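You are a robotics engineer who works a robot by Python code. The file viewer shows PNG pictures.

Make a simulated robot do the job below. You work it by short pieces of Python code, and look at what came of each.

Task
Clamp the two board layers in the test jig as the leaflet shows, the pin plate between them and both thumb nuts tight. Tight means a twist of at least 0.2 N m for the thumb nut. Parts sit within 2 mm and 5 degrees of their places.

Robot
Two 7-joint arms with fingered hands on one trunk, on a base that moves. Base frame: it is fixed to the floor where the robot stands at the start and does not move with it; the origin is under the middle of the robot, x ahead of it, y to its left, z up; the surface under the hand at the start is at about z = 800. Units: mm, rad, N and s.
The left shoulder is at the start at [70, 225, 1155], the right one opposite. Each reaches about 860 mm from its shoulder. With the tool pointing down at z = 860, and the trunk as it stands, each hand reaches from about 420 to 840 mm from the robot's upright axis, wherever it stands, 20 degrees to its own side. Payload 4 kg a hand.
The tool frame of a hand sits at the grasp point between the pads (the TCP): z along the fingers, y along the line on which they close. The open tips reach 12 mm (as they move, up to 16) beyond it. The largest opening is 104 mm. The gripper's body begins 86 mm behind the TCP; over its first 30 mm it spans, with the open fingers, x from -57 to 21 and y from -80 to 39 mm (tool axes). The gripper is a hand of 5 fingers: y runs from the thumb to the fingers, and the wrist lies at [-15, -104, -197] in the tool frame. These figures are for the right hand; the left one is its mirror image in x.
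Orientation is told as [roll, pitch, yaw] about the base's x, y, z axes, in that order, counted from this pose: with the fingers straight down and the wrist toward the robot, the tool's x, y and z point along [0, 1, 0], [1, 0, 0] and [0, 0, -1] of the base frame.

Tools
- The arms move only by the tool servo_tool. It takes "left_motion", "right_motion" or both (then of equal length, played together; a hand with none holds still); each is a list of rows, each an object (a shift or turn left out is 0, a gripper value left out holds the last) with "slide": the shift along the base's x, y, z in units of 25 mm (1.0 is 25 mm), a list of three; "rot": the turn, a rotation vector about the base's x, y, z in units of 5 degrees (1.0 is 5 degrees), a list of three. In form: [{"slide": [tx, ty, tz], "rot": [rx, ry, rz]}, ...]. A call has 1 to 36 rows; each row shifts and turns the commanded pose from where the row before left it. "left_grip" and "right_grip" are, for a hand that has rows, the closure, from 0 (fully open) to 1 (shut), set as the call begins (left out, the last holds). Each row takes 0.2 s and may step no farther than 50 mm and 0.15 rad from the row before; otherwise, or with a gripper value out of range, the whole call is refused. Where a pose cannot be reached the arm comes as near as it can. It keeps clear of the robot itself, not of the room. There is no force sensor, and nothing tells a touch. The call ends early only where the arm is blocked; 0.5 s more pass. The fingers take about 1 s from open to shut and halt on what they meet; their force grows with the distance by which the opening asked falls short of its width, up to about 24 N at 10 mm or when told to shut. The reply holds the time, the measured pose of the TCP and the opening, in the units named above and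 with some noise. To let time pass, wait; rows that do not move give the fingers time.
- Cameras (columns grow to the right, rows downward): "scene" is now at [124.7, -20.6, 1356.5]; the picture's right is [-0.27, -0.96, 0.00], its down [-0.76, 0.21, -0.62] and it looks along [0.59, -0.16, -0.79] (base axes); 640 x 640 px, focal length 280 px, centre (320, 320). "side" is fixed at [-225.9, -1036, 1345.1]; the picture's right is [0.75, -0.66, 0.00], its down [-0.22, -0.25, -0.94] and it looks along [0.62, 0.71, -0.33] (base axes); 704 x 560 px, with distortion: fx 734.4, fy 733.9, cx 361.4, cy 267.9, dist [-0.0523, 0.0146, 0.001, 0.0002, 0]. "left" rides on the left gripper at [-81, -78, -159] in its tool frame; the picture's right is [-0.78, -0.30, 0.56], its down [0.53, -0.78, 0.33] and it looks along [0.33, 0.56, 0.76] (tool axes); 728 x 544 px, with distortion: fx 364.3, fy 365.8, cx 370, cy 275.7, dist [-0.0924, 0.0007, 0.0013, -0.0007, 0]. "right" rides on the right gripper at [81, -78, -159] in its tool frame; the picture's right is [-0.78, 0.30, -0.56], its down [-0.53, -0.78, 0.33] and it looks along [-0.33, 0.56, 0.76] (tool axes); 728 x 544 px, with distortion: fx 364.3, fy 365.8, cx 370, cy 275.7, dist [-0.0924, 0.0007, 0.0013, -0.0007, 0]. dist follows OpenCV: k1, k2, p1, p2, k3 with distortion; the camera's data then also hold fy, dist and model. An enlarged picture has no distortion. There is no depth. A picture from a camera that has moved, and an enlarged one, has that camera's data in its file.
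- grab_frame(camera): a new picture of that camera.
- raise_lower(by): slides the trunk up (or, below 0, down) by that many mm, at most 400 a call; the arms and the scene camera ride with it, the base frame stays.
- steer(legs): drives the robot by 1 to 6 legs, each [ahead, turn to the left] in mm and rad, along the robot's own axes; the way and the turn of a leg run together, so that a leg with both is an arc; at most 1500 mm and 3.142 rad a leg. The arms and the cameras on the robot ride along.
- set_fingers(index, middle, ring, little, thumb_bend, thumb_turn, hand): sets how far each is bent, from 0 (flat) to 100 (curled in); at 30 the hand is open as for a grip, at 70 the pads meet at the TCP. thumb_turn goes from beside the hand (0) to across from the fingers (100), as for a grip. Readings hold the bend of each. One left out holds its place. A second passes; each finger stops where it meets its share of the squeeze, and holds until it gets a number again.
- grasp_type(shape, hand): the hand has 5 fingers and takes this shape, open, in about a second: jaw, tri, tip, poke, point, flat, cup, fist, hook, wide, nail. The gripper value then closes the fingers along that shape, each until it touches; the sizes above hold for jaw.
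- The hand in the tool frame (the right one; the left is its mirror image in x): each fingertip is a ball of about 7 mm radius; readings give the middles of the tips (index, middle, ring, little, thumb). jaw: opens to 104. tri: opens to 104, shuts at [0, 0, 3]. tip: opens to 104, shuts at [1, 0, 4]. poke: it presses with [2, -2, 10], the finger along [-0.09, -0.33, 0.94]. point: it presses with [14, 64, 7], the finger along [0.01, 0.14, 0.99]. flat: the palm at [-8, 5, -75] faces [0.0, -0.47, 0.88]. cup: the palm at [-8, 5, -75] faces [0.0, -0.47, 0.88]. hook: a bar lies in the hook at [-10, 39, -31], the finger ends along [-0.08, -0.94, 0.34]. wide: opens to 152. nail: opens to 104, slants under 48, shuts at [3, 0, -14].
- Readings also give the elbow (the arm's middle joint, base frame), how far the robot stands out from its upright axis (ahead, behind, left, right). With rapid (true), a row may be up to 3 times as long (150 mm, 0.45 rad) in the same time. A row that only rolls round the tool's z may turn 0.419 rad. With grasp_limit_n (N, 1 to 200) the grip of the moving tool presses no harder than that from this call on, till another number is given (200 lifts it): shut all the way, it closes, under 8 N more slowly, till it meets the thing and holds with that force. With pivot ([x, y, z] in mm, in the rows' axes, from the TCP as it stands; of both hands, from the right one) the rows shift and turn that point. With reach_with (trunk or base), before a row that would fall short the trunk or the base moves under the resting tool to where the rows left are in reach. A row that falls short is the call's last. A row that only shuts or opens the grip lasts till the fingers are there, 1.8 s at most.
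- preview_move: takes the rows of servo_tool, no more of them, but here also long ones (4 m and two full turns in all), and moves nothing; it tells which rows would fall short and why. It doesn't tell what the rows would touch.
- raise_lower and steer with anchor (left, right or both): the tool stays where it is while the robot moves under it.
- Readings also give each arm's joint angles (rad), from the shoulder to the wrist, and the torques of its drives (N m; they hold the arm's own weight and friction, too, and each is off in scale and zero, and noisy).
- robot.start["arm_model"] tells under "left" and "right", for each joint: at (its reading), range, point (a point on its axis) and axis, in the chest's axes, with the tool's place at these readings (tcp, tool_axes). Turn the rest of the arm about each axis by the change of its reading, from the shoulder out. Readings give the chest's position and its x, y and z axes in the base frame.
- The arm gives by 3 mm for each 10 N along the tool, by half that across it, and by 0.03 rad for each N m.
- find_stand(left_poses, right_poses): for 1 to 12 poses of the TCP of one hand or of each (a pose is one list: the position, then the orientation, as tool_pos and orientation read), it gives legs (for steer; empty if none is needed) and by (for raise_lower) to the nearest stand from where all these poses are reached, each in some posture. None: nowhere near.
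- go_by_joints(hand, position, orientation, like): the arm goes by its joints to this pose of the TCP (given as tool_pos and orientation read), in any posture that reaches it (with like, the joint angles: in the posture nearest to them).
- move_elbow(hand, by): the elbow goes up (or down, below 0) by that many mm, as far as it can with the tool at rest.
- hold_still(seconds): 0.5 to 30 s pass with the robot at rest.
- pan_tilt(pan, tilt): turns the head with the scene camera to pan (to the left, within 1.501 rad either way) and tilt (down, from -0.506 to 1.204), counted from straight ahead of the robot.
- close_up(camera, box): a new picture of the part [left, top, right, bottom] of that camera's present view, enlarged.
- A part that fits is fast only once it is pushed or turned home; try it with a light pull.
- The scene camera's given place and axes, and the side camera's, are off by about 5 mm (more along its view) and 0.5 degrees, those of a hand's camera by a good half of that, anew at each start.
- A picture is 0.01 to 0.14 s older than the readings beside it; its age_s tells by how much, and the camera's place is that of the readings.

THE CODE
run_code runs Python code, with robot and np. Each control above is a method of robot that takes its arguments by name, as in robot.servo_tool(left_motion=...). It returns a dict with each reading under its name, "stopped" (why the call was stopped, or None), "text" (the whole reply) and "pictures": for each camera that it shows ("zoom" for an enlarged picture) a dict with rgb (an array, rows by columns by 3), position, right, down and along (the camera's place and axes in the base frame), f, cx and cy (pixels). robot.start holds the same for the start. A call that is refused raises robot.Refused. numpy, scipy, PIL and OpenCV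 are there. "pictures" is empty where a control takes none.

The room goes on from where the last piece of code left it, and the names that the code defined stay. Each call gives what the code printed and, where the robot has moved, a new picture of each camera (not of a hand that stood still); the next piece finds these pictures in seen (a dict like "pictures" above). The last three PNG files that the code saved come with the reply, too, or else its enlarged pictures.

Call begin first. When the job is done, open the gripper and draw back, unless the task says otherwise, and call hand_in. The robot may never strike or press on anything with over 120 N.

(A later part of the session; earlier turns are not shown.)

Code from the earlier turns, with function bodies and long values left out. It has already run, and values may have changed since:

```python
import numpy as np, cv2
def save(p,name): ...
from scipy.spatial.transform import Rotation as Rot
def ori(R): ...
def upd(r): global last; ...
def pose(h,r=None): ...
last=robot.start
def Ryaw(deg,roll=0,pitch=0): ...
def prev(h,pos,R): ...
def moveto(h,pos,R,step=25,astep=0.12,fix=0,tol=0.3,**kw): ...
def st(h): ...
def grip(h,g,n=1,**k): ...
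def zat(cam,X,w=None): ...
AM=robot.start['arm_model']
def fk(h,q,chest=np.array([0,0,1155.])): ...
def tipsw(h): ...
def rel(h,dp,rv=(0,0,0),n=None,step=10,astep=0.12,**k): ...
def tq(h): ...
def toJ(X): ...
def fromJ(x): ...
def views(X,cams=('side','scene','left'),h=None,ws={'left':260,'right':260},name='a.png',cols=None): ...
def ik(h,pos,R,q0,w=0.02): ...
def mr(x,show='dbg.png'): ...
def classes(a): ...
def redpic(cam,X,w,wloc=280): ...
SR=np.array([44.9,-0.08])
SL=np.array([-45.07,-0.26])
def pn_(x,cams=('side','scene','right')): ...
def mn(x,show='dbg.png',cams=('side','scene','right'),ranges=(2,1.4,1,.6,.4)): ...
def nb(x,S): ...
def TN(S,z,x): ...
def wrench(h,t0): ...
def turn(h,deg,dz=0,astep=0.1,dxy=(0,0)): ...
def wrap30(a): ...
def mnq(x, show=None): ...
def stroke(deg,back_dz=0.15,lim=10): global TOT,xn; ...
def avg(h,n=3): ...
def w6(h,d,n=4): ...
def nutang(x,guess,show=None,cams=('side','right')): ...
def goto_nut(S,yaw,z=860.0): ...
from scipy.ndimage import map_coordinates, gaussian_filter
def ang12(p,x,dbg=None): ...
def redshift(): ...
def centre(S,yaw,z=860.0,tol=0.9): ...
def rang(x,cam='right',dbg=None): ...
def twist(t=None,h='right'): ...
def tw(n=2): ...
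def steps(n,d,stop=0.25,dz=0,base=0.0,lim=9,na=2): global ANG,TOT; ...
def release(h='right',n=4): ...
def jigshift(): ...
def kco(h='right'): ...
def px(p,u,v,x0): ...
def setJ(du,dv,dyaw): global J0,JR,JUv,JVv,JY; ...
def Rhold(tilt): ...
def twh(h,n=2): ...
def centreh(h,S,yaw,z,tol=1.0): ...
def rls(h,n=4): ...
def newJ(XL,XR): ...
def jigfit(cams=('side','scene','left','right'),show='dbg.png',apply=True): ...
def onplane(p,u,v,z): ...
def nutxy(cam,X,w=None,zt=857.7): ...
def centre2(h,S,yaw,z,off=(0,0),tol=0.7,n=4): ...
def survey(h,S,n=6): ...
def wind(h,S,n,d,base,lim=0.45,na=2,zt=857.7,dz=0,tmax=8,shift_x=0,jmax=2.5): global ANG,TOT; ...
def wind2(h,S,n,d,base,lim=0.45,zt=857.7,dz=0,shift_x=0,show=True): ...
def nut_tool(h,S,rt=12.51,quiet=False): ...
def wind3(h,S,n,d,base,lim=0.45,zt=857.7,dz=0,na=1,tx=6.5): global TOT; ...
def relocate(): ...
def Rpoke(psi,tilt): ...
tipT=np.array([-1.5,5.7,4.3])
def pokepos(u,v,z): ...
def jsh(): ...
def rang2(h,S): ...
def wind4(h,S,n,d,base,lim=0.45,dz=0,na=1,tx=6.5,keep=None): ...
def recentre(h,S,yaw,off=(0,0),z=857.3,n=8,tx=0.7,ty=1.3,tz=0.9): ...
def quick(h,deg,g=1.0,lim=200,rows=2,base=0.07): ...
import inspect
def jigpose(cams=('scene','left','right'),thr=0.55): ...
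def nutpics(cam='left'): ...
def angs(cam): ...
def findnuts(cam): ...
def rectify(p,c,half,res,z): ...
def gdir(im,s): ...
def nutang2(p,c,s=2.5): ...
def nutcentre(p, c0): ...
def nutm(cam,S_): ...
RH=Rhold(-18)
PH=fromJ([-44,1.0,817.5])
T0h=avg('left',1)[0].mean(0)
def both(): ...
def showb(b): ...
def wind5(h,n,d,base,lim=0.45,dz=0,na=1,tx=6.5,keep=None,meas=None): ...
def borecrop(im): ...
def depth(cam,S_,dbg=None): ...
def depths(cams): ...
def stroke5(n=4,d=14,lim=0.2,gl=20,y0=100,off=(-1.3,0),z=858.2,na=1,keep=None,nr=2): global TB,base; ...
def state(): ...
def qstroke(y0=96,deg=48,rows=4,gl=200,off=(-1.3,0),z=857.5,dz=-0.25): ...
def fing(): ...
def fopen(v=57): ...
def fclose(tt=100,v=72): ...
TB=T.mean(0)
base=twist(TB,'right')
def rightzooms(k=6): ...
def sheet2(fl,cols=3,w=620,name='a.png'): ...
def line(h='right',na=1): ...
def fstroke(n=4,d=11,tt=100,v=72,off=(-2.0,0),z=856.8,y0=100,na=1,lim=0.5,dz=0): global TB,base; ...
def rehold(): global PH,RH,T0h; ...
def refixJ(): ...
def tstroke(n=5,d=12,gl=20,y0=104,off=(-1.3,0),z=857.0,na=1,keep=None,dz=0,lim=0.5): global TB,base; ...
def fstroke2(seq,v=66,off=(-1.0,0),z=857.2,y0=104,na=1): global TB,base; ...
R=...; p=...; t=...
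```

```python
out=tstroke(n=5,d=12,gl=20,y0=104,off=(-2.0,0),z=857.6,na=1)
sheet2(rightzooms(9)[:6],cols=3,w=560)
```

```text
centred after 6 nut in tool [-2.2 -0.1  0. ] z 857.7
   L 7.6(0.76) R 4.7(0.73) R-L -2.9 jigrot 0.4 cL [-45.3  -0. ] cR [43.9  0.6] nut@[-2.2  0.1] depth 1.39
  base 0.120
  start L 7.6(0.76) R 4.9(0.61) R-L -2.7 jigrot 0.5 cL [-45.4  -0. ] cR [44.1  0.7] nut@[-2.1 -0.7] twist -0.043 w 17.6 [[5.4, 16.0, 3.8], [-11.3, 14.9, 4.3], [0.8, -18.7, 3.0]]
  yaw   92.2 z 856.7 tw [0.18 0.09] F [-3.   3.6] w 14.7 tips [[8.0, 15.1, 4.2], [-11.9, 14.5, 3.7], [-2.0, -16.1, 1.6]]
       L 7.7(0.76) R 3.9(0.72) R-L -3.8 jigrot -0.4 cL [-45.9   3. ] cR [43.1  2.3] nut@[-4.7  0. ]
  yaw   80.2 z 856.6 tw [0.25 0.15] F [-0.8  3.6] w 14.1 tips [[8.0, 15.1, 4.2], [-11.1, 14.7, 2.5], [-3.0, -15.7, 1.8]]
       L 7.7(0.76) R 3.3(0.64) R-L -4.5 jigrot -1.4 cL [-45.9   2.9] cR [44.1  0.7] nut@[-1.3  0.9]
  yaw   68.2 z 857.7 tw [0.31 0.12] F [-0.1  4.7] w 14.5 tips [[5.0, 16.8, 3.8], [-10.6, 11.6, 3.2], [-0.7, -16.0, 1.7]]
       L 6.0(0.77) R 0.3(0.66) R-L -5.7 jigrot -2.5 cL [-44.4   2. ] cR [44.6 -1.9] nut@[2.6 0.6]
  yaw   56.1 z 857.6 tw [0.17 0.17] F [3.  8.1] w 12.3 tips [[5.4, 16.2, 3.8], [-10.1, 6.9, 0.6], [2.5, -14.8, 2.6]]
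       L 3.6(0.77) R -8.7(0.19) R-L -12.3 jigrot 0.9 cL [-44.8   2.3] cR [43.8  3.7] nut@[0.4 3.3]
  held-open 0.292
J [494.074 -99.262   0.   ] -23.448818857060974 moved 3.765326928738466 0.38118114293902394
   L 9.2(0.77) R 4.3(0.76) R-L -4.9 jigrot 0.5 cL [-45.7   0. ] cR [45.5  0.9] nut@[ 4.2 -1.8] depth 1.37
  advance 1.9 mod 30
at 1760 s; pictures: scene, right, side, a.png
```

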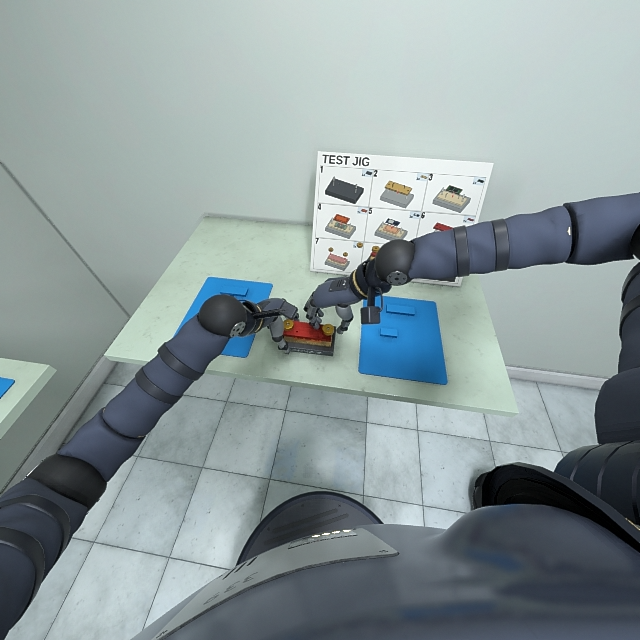

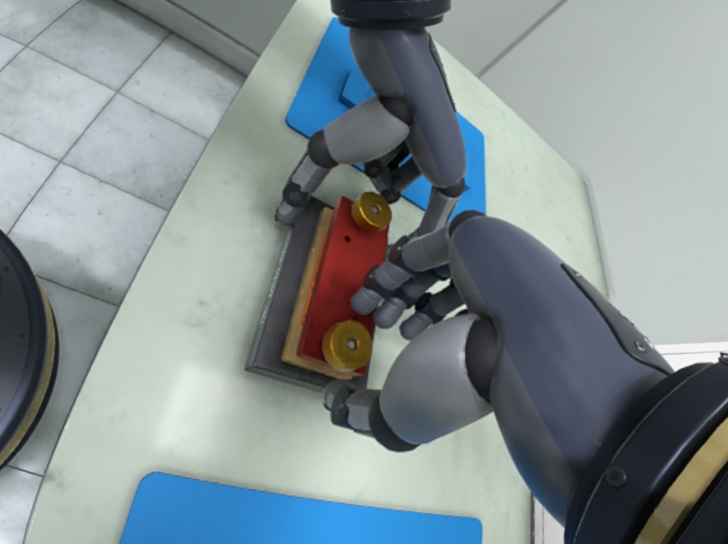

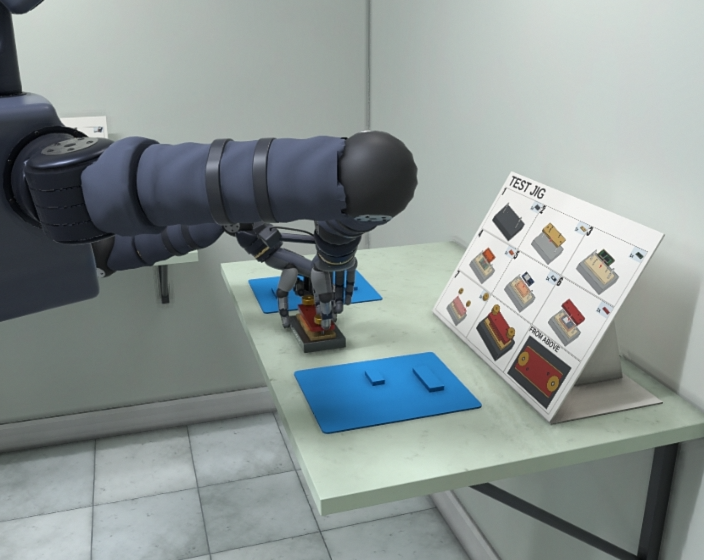

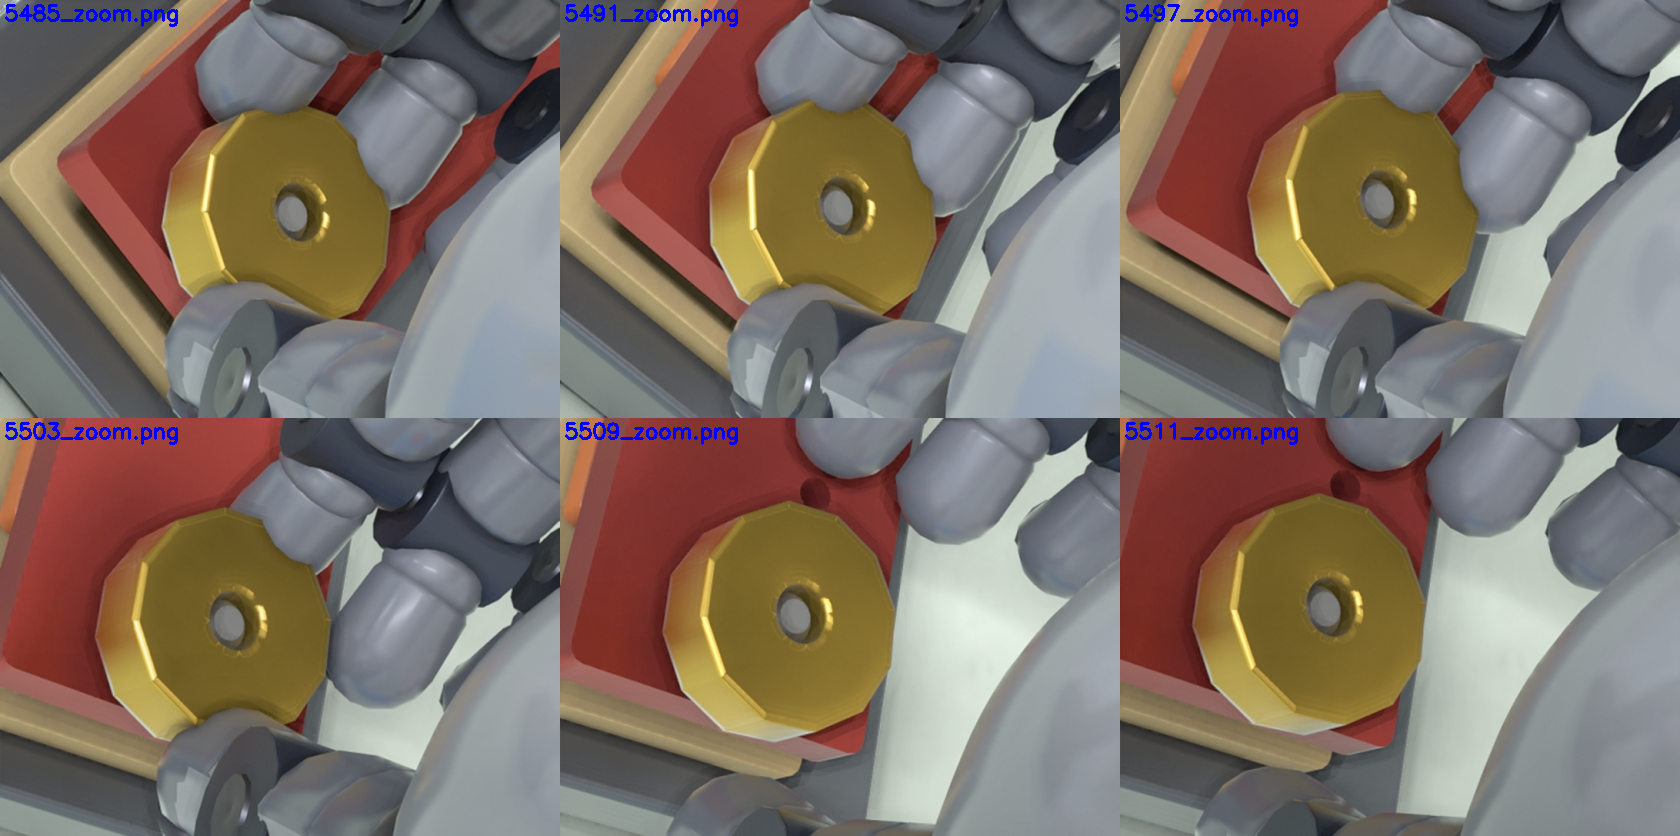

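```python
def borexy(p,c0):
    # bore centre in jig coordinates: darkest/greyest disc inside the yellow top
    im,U,V,ok=rectify(p,c0,14,0.1,857.7); im=im.clip(0,255).astype('uint8'); hsv=cv2.cvtColor(im,cv2.COLOR_RGB2HSV)
    y=((hsv[...,0]>14)&(hsv[...,0]<34)&(hsv[...,1]>130)).astype(np.float32); val=hsv[...,2].astype(np.float32)
    g=np.arange(-70,71)*0.1; rr=np.hypot(*np.meshgrid(g,g)); kin=(rr<3.3).astype(np.float32); kout=((rr>4.4)&(rr<6.8)).astype(np.float32); kin/=kin.sum(); kout/=kout.sum()
    yv=y*val; a=cv2.filter2D(yv,-1,kin); b=cv2.filter2D(yv,-1,kout); yo=cv2.filter2D(y,-1,kout)
    s=(b-a)/(b+20)*(yo>0.75); j,i=np.unravel_index(np.argmax(s),s.shape)
    return np.array([c0[0]+U[j,i],c0[1]+V[j,i]]),s[j,i]
def both():
    cL,aL,qL,_,sL,_=nutm('left',SL)
    p0,R=pose('right'); x0=toJ(p0); pR=zat('right',fromJ([x0[0],x0[1],857.7]) if p0[2]<875 else fromJ([SR[0],SR[1],857.7]),121)
    c0=x0[:2] if p0[2]<875 else np.array(SR[:2]); cR,sR=borexy(pR,c0); aR,qR=nutang2(pR,cR)
    t=R.T@(fromJ([cR[0],cR[1],857.7])-p0); jr=np.degrees(np.arctan2(cR[1]-cL[1],cR[0]-cL[0]))
    return dict(aL=aL,qL=qL,aR=aR,qR=qR,cL=cL,cR=cR,t=t,jr=jr,sL=sL,sR=sR)
print(showb(both())); X,t=nut_tool('right',SR)
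def step2(dr,dl,sx=0,dz=0,rows=2):
    p,R=pose('right'); s=(R[:,0]*sx+[0,0,dz])/25/rows
    return upd(robot.servo_tool(right_motion=[{'rot':[0,0,-dr/5/rows],'slide':list(map(float,s))}]*rows,left_motion=[{'rot':[0,0,dl/5/rows]}]*rows))
def cstroke(n=5,d=12,gl=20,y0=106,off=(-2.3,0),z=857.4,ff=(1.0,2.0,1.5,0.5,0.5,0,0),kx=0.5,na=0,dz=0):
    global TB,base
    grip('right',0.62,grasp_limit_n=200)
    recentre('right',SR,y0,off=off,z=z,tz=0.8,tx=0.8)
    grip('right',0.68)
    r0,d0,b0=state(); TB=np.vstack([tq('right')[None],avg('right',1)[0]]).mean(0); base=0.105
    grip('right',1.0,grasp_limit_n=gl); t,tp,b,bad=line(na=0); tot=0; out=[]
    for i in range(n):
        if bad: break
        dl=float(np.clip(ff[i]+1.2*(b0['aL']-b['aL']),-2,4)); tot+=dl
        sx=float(np.clip(kx*(b['t'][0]-off[0]),-1.0,2.0))
        r=step2(d,dl,sx,dz); print('   left %+.1f sx %+.1f'%(tot,sx)); t,tp,b,bad=line(na=na); out.append(t)
        bad=bad or bool(r['stopped']) or tp[:2,1].min()<9 or tp[2][1]>-12.5
    upd(robot.servo_tool(right_motion=[{'slide':[0,0,0]}]*2,left_motion=[{'rot':[0,0,-tot/10]}]*2,right_grip=0.64))
    print('  open twist %.3f'%twh('right',1))
    refixJ(); r1,d1,b1=state(); print('  advance %.1f mod 30'%((r0-r1+4)%30-4)); return out
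out=cstroke()
sheet2(rightzooms(9)[:6],cols=3,w=560)
```

```text
L 9.2(0.77) R 4.3(0.76) R-L -4.9 jigrot 0.4 cL [-45.7   0. ] cR [45.7  0.7] nut@[ 4.4 -2. ]
   nut in tool [ 4.3 -1.8  0.2] by size [ 4.5 -2.1 -0.4] sc 0.64 r 12.56 yaw 56.3
   centred after 6 nut in tool [-2.5  0.8  0.4] z 858.1
   L 10.5(0.77) R 6.3(0.69) R-L -4.2 jigrot 2.8 cL [-43.7  -1.9] cR [45.   2.4] nut@[-2.3  0.7] depth 1.42
  yaw  105.7 z 857.9 tw [-0.03] F [-0.4  0.7] w 15.4 tips [[5.7, 16.2, 3.7], [-11.1, 15.8, 4.5], [1.5, -15.3, 3.5]] t 1768.5
       L 10.5(0.77) R 11.2(0.13) R-L 0.7 jigrot 12.3 cL [-43.7  -1.9] cR [33.3 14.8] nut@[-19.6   2.1]
   left +1.0 sx -1.0
  yaw   93.9 z 856.2 tw [0.21] F [-5.9  1.6] w 14.4 tips [[6.7, 14.7, 4.1], [-11.1, 15.8, 4.5], [-2.8, -15.3, 2.4]] t 1769.4
       L 10.6(0.77) R 5.9(0.68) R-L -4.7 jigrot 2.3 cL [-45.1  -0.5] cR [45.3  3. ] nut@[-2.5  0.4]
   left +2.8 sx -0.1
  yaw   82.0 z 856.2 tw [0.21] F [-5.2  4.1] w 14.1 tips [[7.1, 14.6, 3.7], [-12.0, 15.6, 4.4], [-6.1, -14.9, 2.8]] t 1770.3
       L 11.9(0.77) R 5.1(0.62) R-L -6.9 jigrot 4.0 cL [-43.8  -1. ] cR [44.5  5.2] nut@[-4.7  0.9]
   left +2.6 sx -1.0
  yaw   70.2 z 857.4 tw [0.15] F [-0.6  1.2] w 13.8 tips [[6.9, 16.1, 4.4], [-12.1, 15.3, 4.2], [-3.2, -14.9, 2.1]] t 1771.2
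       L 11.9(0.77) R 3.4(0.43) R-L -8.5 jigrot -5.3 cL [-43.8  -1. ] cR [ 60.1 -10.5] nut@[ 14.9 -12.8]
   left +1.3 sx +2.0
  yaw   57.9 z 857.7 tw [0.01] F [-3.9 -0.8] w 13.8 tips [[6.2, 14.7, 4.1], [-12.1, 15.3, 4.2], [15.1, -3.3, -2.1]] t 1772.2
       L 11.7(0.77) R -2.3(0.35) R-L -14.0 jigrot 10.9 cL [-43.5  -0.4] cR [36.8 15. ] nut@[-12.7   8.7]
  open twist 0.062
J [ 494.887 -100.942    0.   ] -19.0373652394237 moved 4.465101822907107 4.7926347605762984
   L 8.5(0.76) R 9.7(0.12) R-L 1.2 jigrot 6.2 cL [-45.5   0.1] cR [57.9 11.2] nut@[-16.7 -10.4] depth 1.40
  advance 24.7 mod 30
at 1774 s; pictures: scene, right, side, a.png
```

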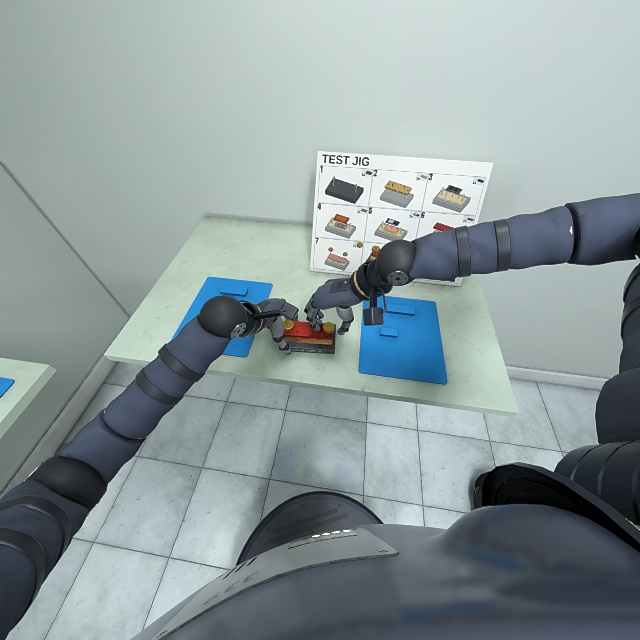

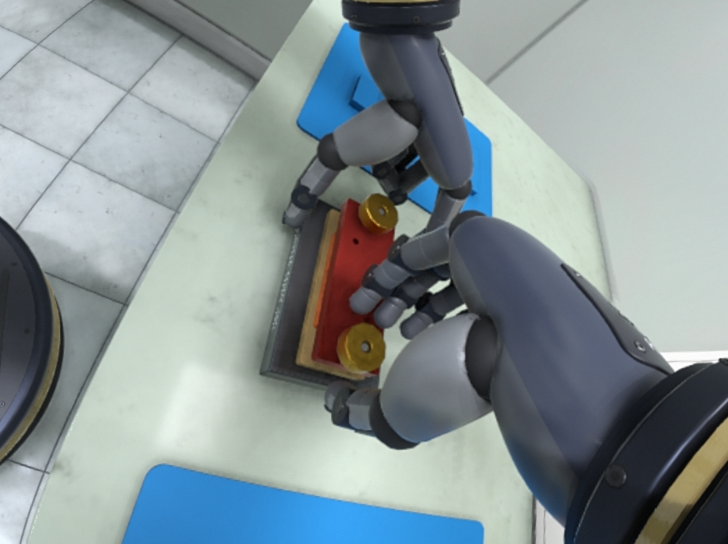

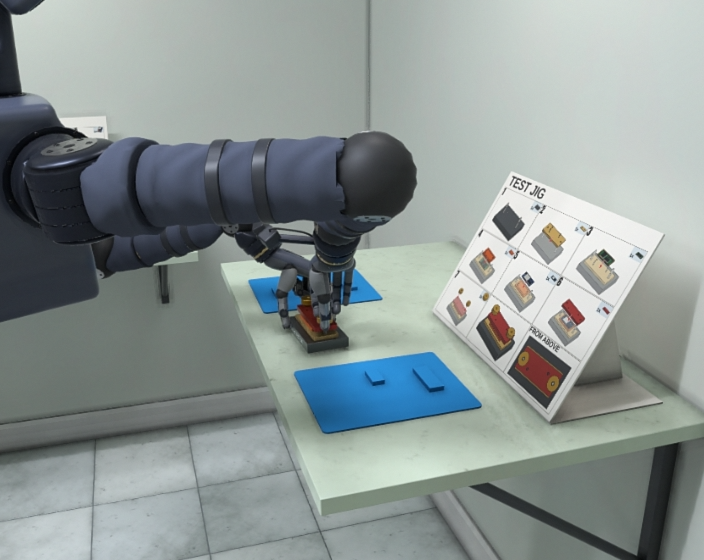

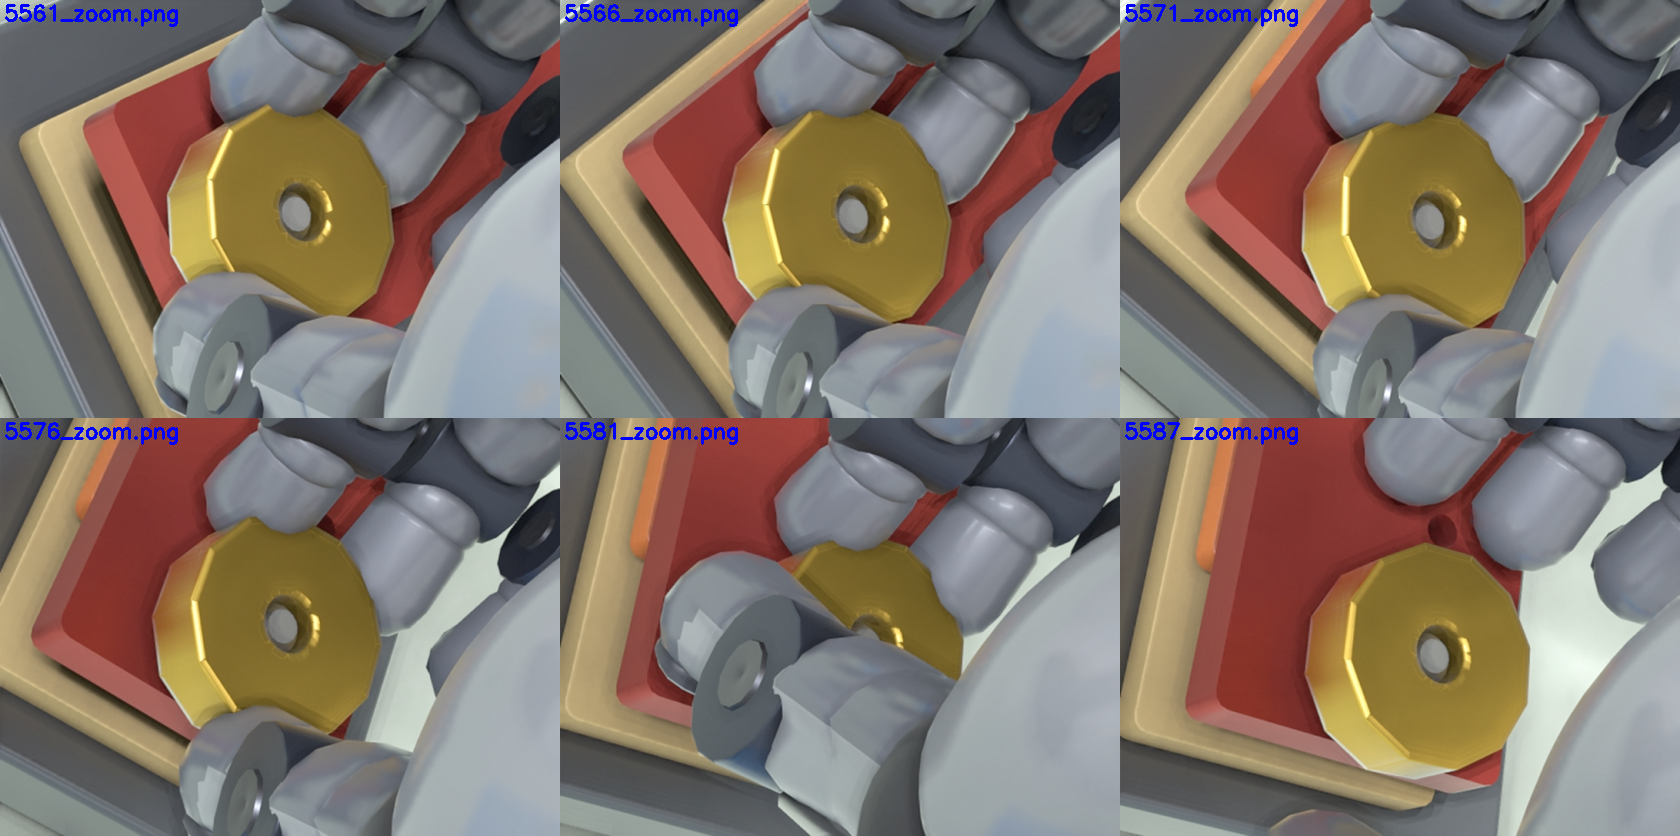

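```python
def platedir(p,c,half=34):
    im,U,V,ok=rectify(p,c,half,0.14,843.75); ph,m=gdir(im,2.5)
    hsv=cv2.cvtColor(im.clip(0,255).astype('uint8'),cv2.COLOR_RGB2HSV); red=(((hsv[...,0]<7)|(hsv[...,0]>172))&(hsv[...,1]>110)).astype('uint8')
    yel=((hsv[...,0]>16)&(hsv[...,0]<34)&(hsv[...,1]>150)).astype('uint8')
    near=cv2.dilate(red,np.ones((9,9)))>0
    ok=cv2.erode(ok.astype('uint8'),np.ones((15,15)))>0
    dd=(ph+np.pi/4)%(np.pi/2)-np.pi/4
    w=np.minimum(m,np.percentile(m,98))**2*ok*near*(abs(dd)<np.radians(14))
    # keep only long straight edges: project along the two plate directions
    best=[]
    for a in np.radians(np.arange(-12,12.01,0.1)):
        s=0
        for k,(co) in enumerate((U*np.cos(a)+V*np.sin(a),-U*np.sin(a)+V*np.cos(a))):
            sel=(w>0)&((abs(np.cos(ph))>0.7)==(k==0)); h=np.bincount(((co[sel]+60)/0.14).astype(int),w[sel],900); s+=(gaussian_filter(h,1)**2).sum()
        best.append((s,np.degrees(a)))
    return max(best)[1]
def nutrel(cam,S_,w=190):
    p=zat(cam,fromJ([S_[0],S_[1],857.7]),w); c,a0,s=nutcentre(p,[S_[0],S_[1]+.8]); a,q=nutang2(p,c); pd=platedir(p,c)
    return (a-pd+15)%30-15,pd,c,s,q
def both():
    cL,aL,qL,_,sL,_=nutm('left',SL); cR,aR,qR,_,sR,pR=nutm('right',SR)
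    p,R=pose('right'); t=R.T@(fromJ([cR[0],cR[1],857.7])-p)
    jr=np.degrees(np.arctan2(cR[1]-cL[1],cR[0]-cL[0]))
    return dict(aL=aL,qL=qL,aR=aR,qR=qR,cL=cL,cR=cR,t=t,jr=jr,sL=sL,sR=sR)
state()
print(nutrel('right',SR)); print(nutrel('left',SL))
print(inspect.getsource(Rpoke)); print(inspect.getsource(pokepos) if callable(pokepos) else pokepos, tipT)
```

```text
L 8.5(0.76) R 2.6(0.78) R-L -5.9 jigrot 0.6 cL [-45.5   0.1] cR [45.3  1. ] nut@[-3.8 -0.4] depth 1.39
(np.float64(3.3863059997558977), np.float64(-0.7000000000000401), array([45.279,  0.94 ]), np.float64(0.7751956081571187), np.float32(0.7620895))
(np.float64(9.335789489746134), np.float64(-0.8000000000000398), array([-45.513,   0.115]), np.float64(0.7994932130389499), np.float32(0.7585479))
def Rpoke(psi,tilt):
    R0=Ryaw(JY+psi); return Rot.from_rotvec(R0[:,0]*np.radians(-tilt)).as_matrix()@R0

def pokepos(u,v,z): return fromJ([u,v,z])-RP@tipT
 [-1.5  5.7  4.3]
at 1774 s; pictures: 5602_zoom.png, 5604_zoom.png, 5606_zoom.png
```

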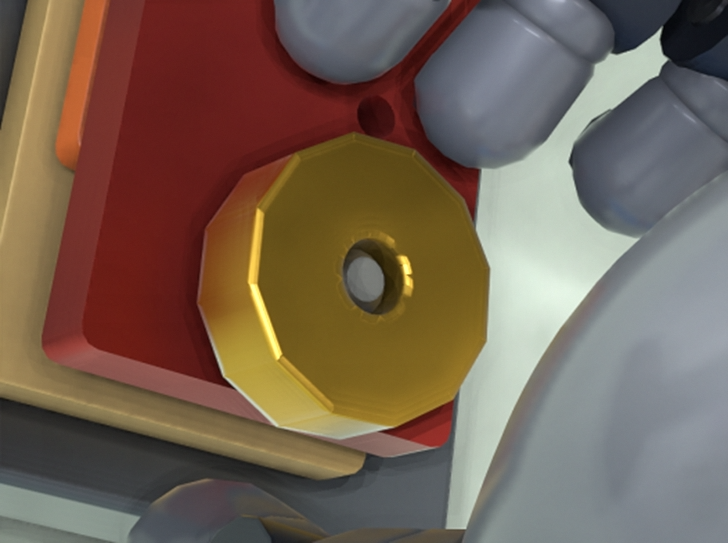

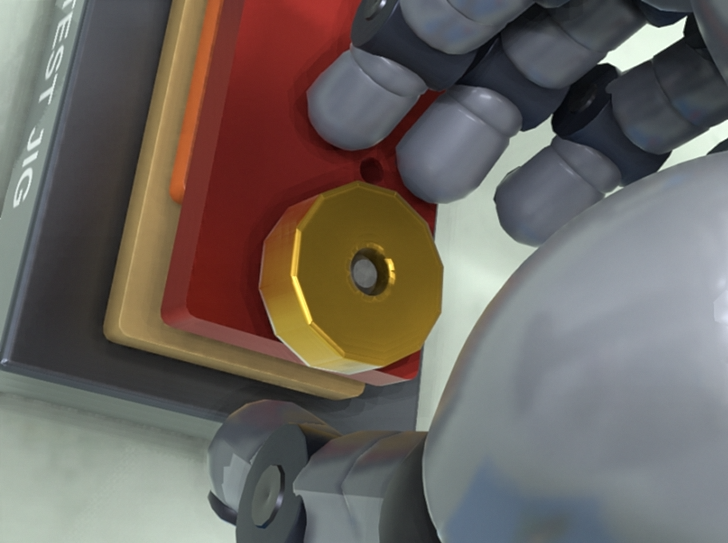

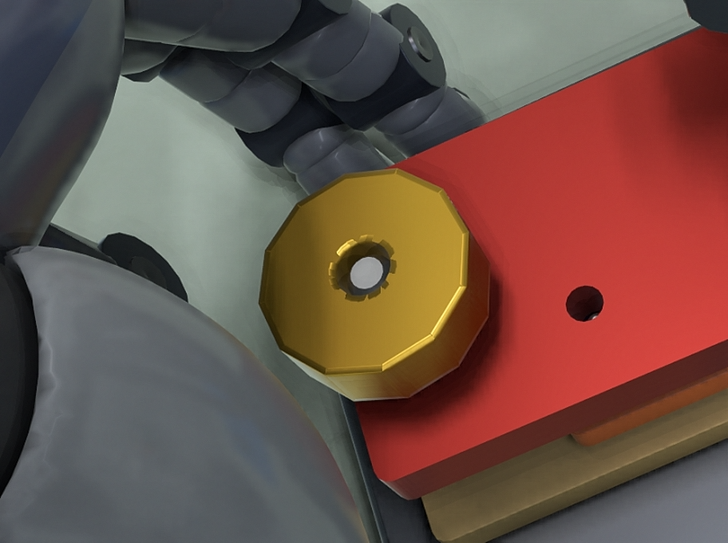

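```python
def fast(y0=112,deg=60,rows=3,gl=200,off=(-2.3,0),z=857.4,dl=2.0,dz=0,sx=0):
    grip('right',0.62,grasp_limit_n=200)
    recentre('right',SR,y0,off=off,z=z,tz=0.8,tx=0.8)
    grip('right',0.70)
    r0=nutrel('right',SR)[0]; d0=depth('right',SR)[0]
    mv=[{'slide':[0,0,0]}]+[{'rot':[0,0,-deg/rows/5]} for i in range(rows)]
    ml=[{'slide':[0,0,0]}]+[{'rot':[0,0,dl/rows/5]} for i in range(rows)]
    grip('right',0.70,grasp_limit_n=gl)
    r1=robot.servo_tool(right_motion=mv[:1],right_grip=1.0)
    r=robot.servo_tool(right_motion=mv[1:],left_motion=ml[1:]) if dl else robot.servo_tool(right_motion=mv[1:])
    r2=robot.servo_tool(right_motion=[{'slide':[0,0,0]}],right_grip=0.64)
    upd(r); T=tq('right'); t=twist(T,'right'); tp=np.array(last['right_fingertips'])[[0,1,4]]; w=last['right_width']; p,R=pose('right'); c=last['clock']
    upd(r2)
    if dl: turn('left',-dl)
    print(f'   {r["stopped"]} twist {t-0.1:.3f} z {p[2]} w {w} tips {tp.round(1).tolist()} t {r1["clock"]} {c} {r2["clock"]}')
    refixJ(); a1=nutrel('right',SR)[0]; d1=depth('right',SR)[0]; X,tt=nut_tool('right',SR,quiet=True)
    print('   angle %.1f -> %.1f advance %.1f (mod 30) depth %.2f -> %.2f nut@%s'%(r0,a1,(r0-a1+4)%30-4,d0,d1,tt[:2].round(1)))
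    return r
r=fast()
save(np.hstack([r['pictures']['right']['rgb'],last['pictures']['right']['rgb']]) if 'right' in last['pictures'] else r['pictures']['right']['rgb'],'a.png')
```

```text
centred after 5 nut in tool [-2.5  0.2  0.2] z 857.9
   None twist 0.070 z 857.5 w 13.2 tips [[8.6, 13.3, 3.0], [-11.1, 16.7, 5.1], [-10.2, -10.6, -0.1]] t 1782.0 1783.3 1784.9
J [ 495.495 -101.07     0.   ] -20.200652326956494 moved 4.30771090163806 3.6293476730435046
   angle 3.7 -> 2.3 advance 1.4 (mod 30) depth 1.39 -> 1.42 nut@[0.5 2.7]
Traceback (most recent call last):
  File "code218", line 20, in <module>
    save(np.hstack([r['pictures']['right']['rgb'],last['pictures']['right']['rgb']]) if 'right' in last['pictures'] else r['pictures']['right']['rgb'],'a.png')
                                                                                                                         ~~~~~~~~~~~~~^^^^^^^^^
KeyError: 'right'
at 1786 s; pictures: scene, right, side, 5641_zoom.png, 5643_zoom.png, 5645_zoom.png
```

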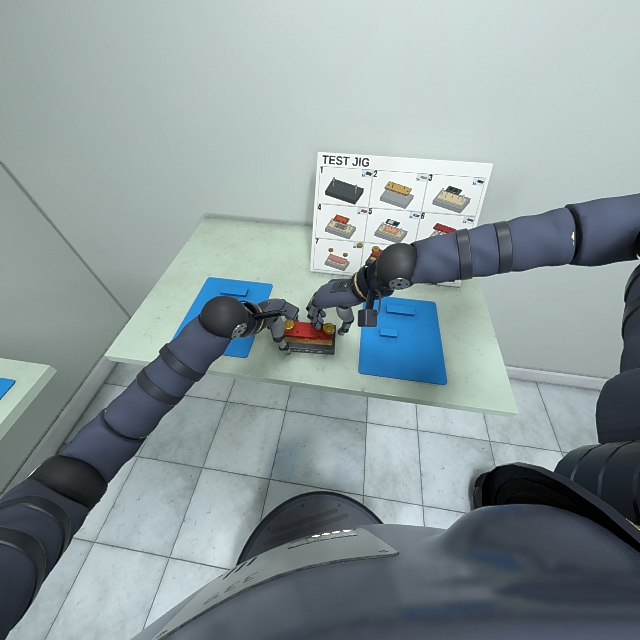

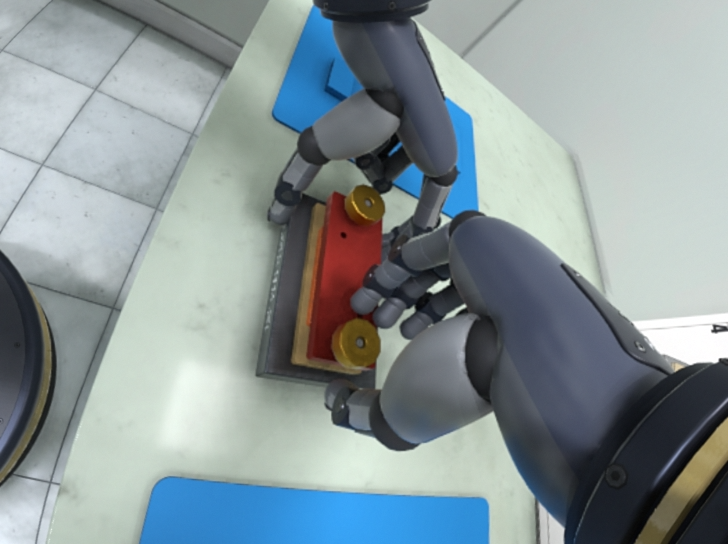

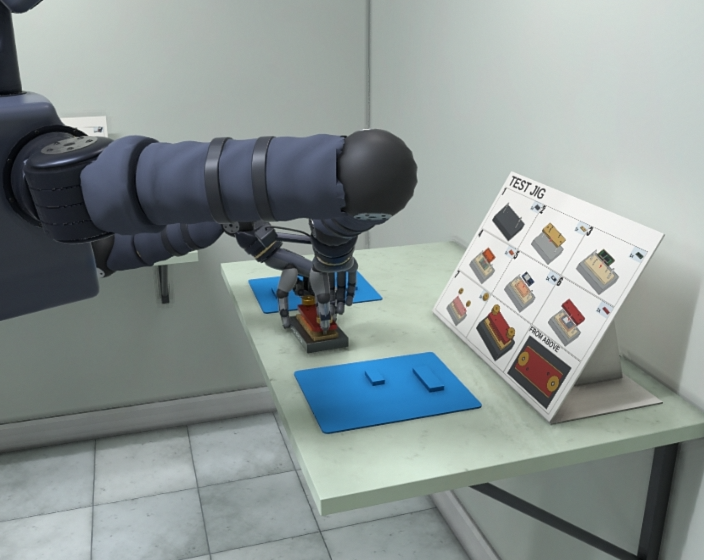

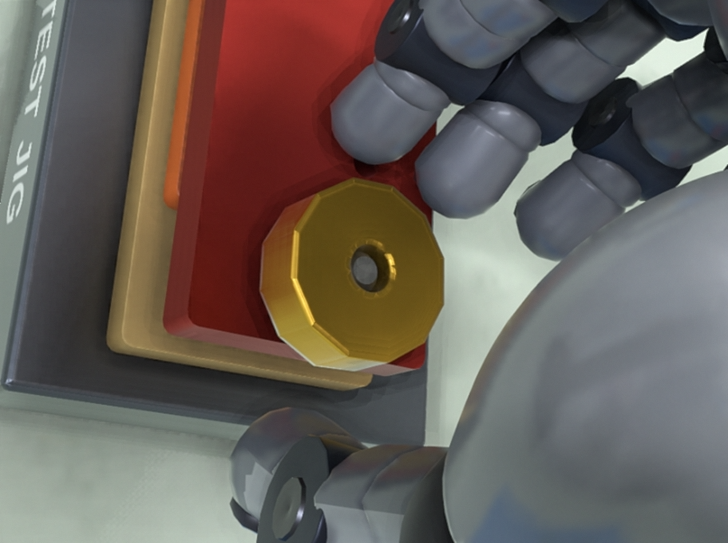

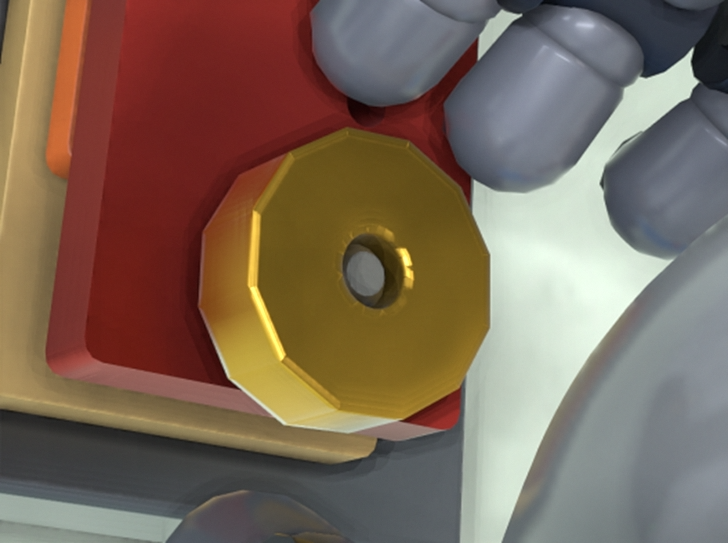

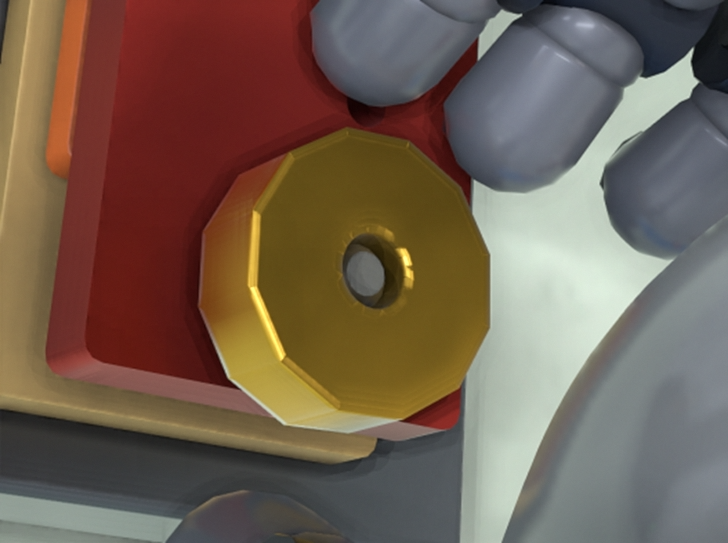

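```python
grip('right',0.6,grasp_limit_n=200)
rel('right',[0,0,45],step=12)
turn('right',20,astep=0.14)
moveto('right',fromJ([125,0,930]),Ryaw(60),step=20)
def Rkey(az,tilt): return Rot.from_rotvec([0,0,np.radians(az)]).as_matrix()@Rhold(tilt)
upd(robot.grasp_type(shape='tip',hand='right')); grip('right',0.62)
print(np.array(last['right_fingertips']))
st('right')
for az in (25,0,-25):
    R_=Rkey(az,62); print(az,np.degrees(ori(R_)).round(1)); print(prev('right',fromJ([110,0,900]),R_)); print(prev('right',fromJ([48,0,855]),R_))
```

```text
[[  0.   26.9   4.4]
 [ -9.   -4.2 -46.5]
 [-25.3  -6.9 -54.9]
 [-35.7  -8.2 -62.5]
 [ -0.1 -28.2   2.7]]
right [ 450.5 -220.6  930.1] [-0.057  0.229 59.931] w 40.0 q [ 1.902  1.232 -2.035  2.094  1.772 -0.763 -0.302] t 1792.3
25 [62.   0.   4.8]
every row is in reach
right fingertips at the last pose, as now bent (base frame): [[484.0, -197.0, 899.0], [458.0, -249.0, 915.0], [456.0, -264.0, 904.0], [456.0, -275.0, 898.0], [430.0, -203.0, 899.0]]
every row is in reach
right fingertips at the last pose, as now bent (base frame): [[506.0, -139.0, 854.0], [480.0, -191.0, 870.0], [478.0, -206.0, 859.0], [478.0, -217.0, 853.0], [452.0, -145.0, 854.0]]
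0 [ 62.    0.  -20.2]
every row is in reach
right fingertips at the last pose, as now bent (base frame): [[484.0, -209.0, 899.0], [438.0, -244.0, 915.0], [430.0, -257.0, 904.0], [425.0, -267.0, 898.0], [432.0, -191.0, 899.0]]
every row is in reach
right fingertips at the last pose, as now bent (base frame): [[506.0, -152.0, 853.0], [460.0, -187.0, 869.0], [452.0, -200.0, 859.0], [447.0, -210.0, 852.0], [454.0, -133.0, 853.0]]
-25 [ 62.    0.  -45.2]
every row is in reach
right fingertips at the last pose, as now bent (base frame): [[480.0, -220.0, 898.0], [423.0, -233.0, 914.0], [411.0, -241.0, 904.0], [402.0, -248.0, 898.0], [441.0, -181.0, 899.0]]
every row is in reach
right fingertips at the last pose, as now bent (base frame): [[501.0, -161.0, 853.0], [444.0, -174.0, 869.0], [432.0, -182.0, 859.0], [423.0, -190.0, 853.0], [462.0, -123.0, 854.0]]
at 1792 s; pictures: scene, right, side
```

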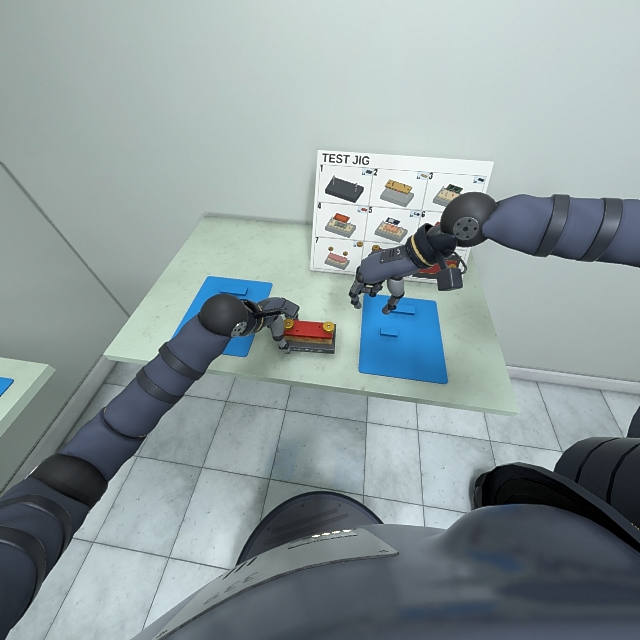

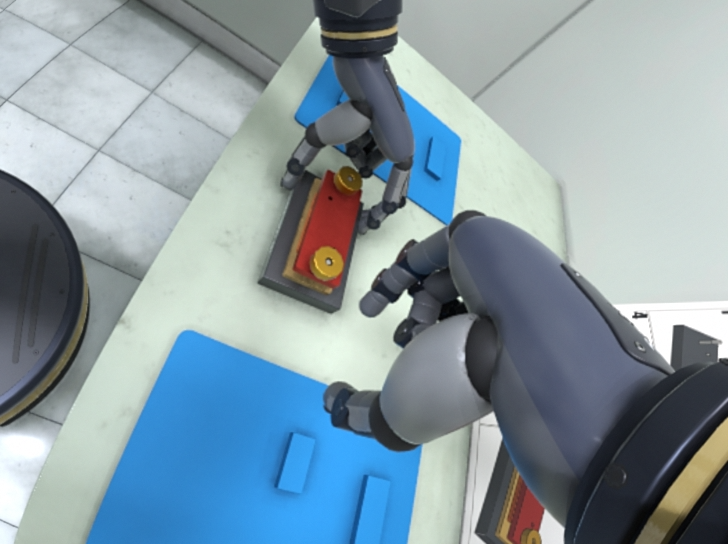

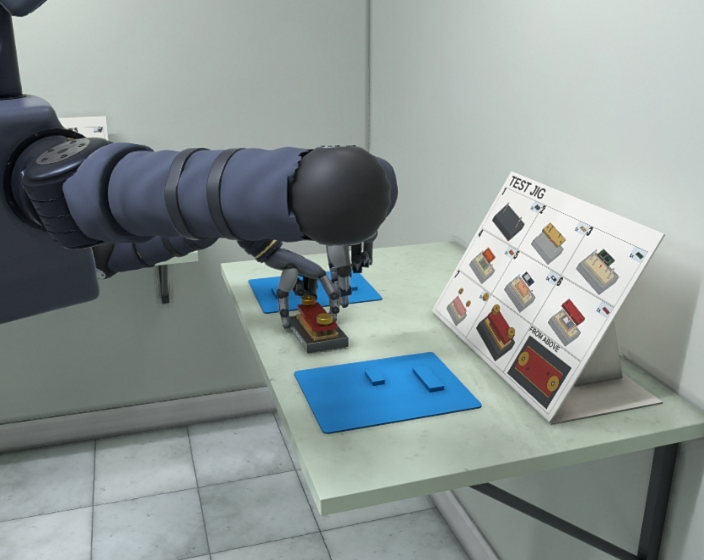

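```python
moveto('right',fromJ([125,0,930]),Ryaw(10),step=20)
moveto('right',fromJ([115,0,915]),Rkey(10,62),step=20,fix=1)
st('right'); print(last['right_elbow'], last["right joints allow a turn about the tool's z of"])
print(AM['right']['range'])
```

```text
right [ 454.3 -207.5  913.7] [ 62.051  -0.115 -10.084] w 40.0 q [ 0.548  1.477 -1.101  2.185 -0.494 -0.073  2.946] t 1797.8
[106.0, -550.8, 1118.8] [0.0, 0.0]
[[-1.15192, 2.96706], [-0.40143, 2.56563], [-2.56563, 2.56563], [0.03491, 2.51327], [-2.86234, 2.86234], [-2.00713, 2.00713], [-3.00197, 3.00197]]
at 1798 s; pictures: scene, right, side
```

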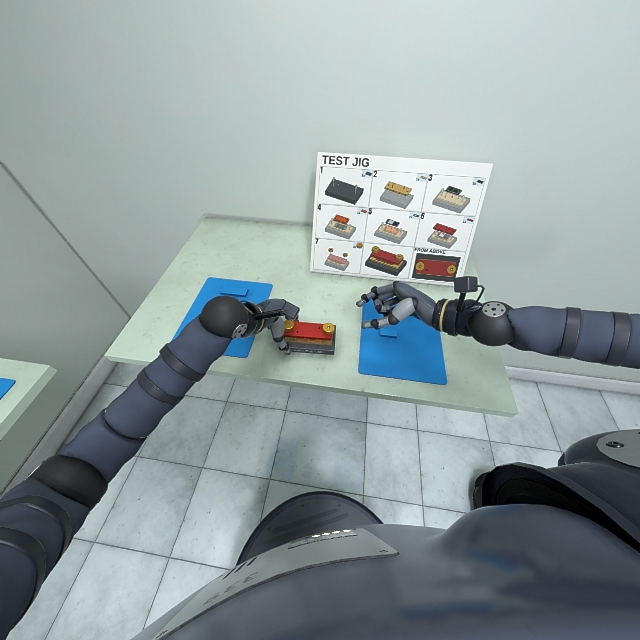

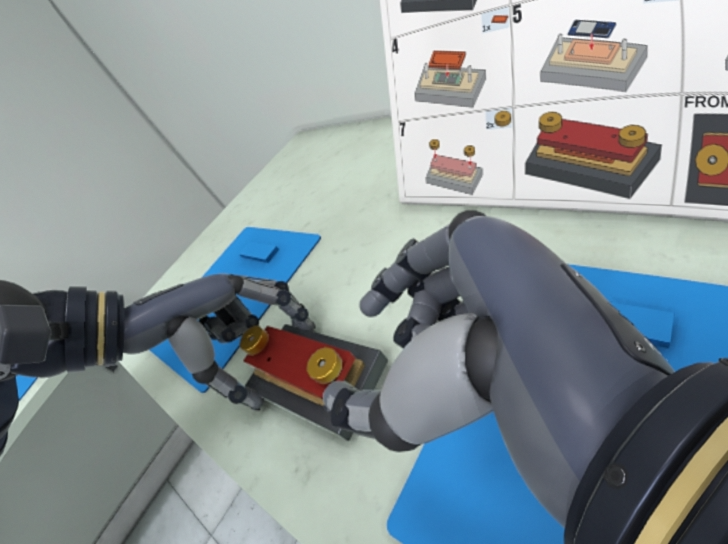

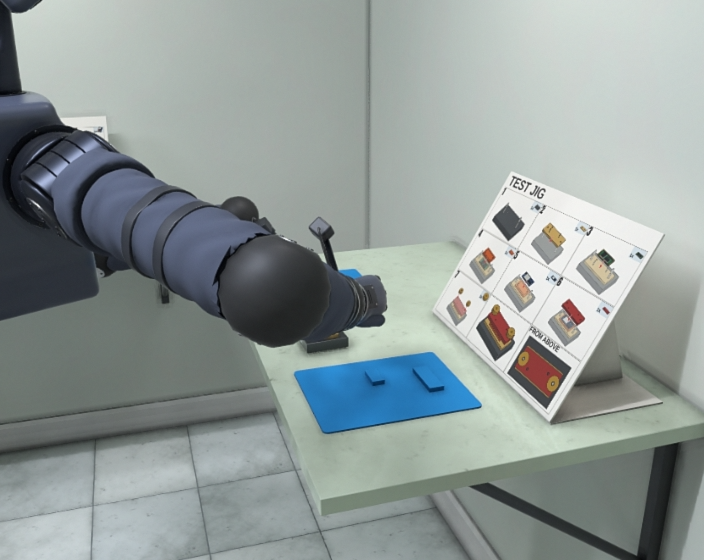

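```python
rng=np.random.default_rng(0); rg=np.array(AM['right']['range']); sols=[]
ch=np.array(last['chest position'])
P0=fromJ([48,0,855])
for k in range(120):
    q0=rg[:,0]+(rg[:,1]-rg[:,0])*rng.random(7); q0[:4]=np.array(last['right_joint angles'])[:4]+rng.normal(0,0.5,4)
    q,e=ik('right',P0,Rkey(0,62),q0,w=0.002)
    if e>0.01: continue
    qs=[q]; okk=True
    for az in (25,-25):
        q2,e2=ik('right',P0,Rkey(az,62),q,w=0.01); qs.append(q2); okk&=e2<0.01
    qs=np.array(qs); mar=np.minimum(qs-rg[:,0],rg[:,1]-qs).min(); el=fk('right',q,ch)[2][3]
    sols.append((min(mar,np.abs(qs[:,5]).min()),mar,q,el,qs[:,5]))
sols.sort(key=lambda s:-s[0])
for s in sols[:14]: print(round(s[0],2),round(s[1],2),s[2].round(2),np.round(s[3]),s[4].round(2))
```

```text
0.23 0.23 [-0.2   0.51 -0.12  2.16  0.69 -0.67  1.05] [  33. -383.  867.] [-0.67 -0.95 -0.77]
0.23 0.23 [-0.19  0.52 -0.13  2.16  0.68 -0.66  1.08] [  34. -388.  869.] [-0.66 -0.94 -0.77]
0.23 0.23 [-0.17  0.65 -0.22  2.16  0.59 -0.58  1.26] [  45. -420.  889.] [-0.58 -0.87 -0.77]
0.23 0.23 [-0.17  0.65 -0.22  2.16  0.59 -0.58  1.26] [  45. -420.  889.] [-0.58 -0.87 -0.78]
0.23 0.23 [-0.16  0.68 -0.25  2.16  0.56 -0.56  1.32] [  49. -430.  896.] [-0.56 -0.85 -0.78]
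0.23 0.23 [-0.14  0.74 -0.29  2.16  0.5  -0.53  1.42] [  55. -443.  906.] [-0.53 -0.82 -0.79]
0.23 0.23 [-0.13  0.75 -0.31  2.16  0.48 -0.52  1.45] [  57. -447.  910.] [-0.52 -0.81 -0.79]
0.23 0.23 [-0.12  0.77 -0.32  2.16  0.46 -0.52  1.48] [  59. -450.  913.] [-0.52 -0.81 -0.8 ]
0.23 0.23 [-0.11  0.79 -0.34  2.16  0.44 -0.5   1.53] [  62. -455.  917.] [-0.5 -0.8 -0.8]
0.23 0.23 [-0.11  0.8  -0.35  2.16  0.42 -0.5   1.54] [  63. -457.  919.] [-0.5  -0.79 -0.81]
0.23 0.23 [-0.09  0.83 -0.38  2.16  0.38 -0.49  1.61] [  67. -463.  925.] [-0.49 -0.78 -0.82]
0.23 0.23 [-0.09  0.83 -0.39  2.16  0.38 -0.49  1.62] [  68. -464.  926.] [-0.49 -0.78 -0.82]
0.23 0.23 [-0.08  0.85 -0.41  2.16  0.35 -0.48  1.66] [  71. -468.  930.] [-0.48 -0.77 -0.83]
0.23 0.23 [-0.07  0.86 -0.42  2.16  0.34 -0.48  1.68] [  72. -469.  932.] [-0.48 -0.77 -0.83]
at 1798 s; pictures: none, as the robot has not moved
```

```python
upd(robot.move_elbow(hand='right',by=-160)); st('right'); print(last['right_elbow'], last['text'][:300])
```

```text
right [ 454.8 -207.2  913.7] [ 62.051   0.    -10.084] w 40.0 q [-0.255  1.175 -0.113  2.182  1.29  -0.319  0.986] t 1800.2
[56.7, -528.9, 1027.4] clock: 1800.2
left_tool_pos: [512.0, -59.0, 816.2]
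left_orientation: [-0.316, 0.001, -0.349]
left_width: 64.9
left_shape: tri
left_bend: [44.0, 45.0, 100.0, 100.0, 47.0, 99.0]
left_fingertips: [[-8.9, 40.0, 3.7], [9.3, 40.3, 4.0], [24.8, -3.8, -66.7], [37.2, -5.5, -70.9], [-0.3, -44.3, 3.1]]
left_jo
at 1800 s; pictures: scene, side
```

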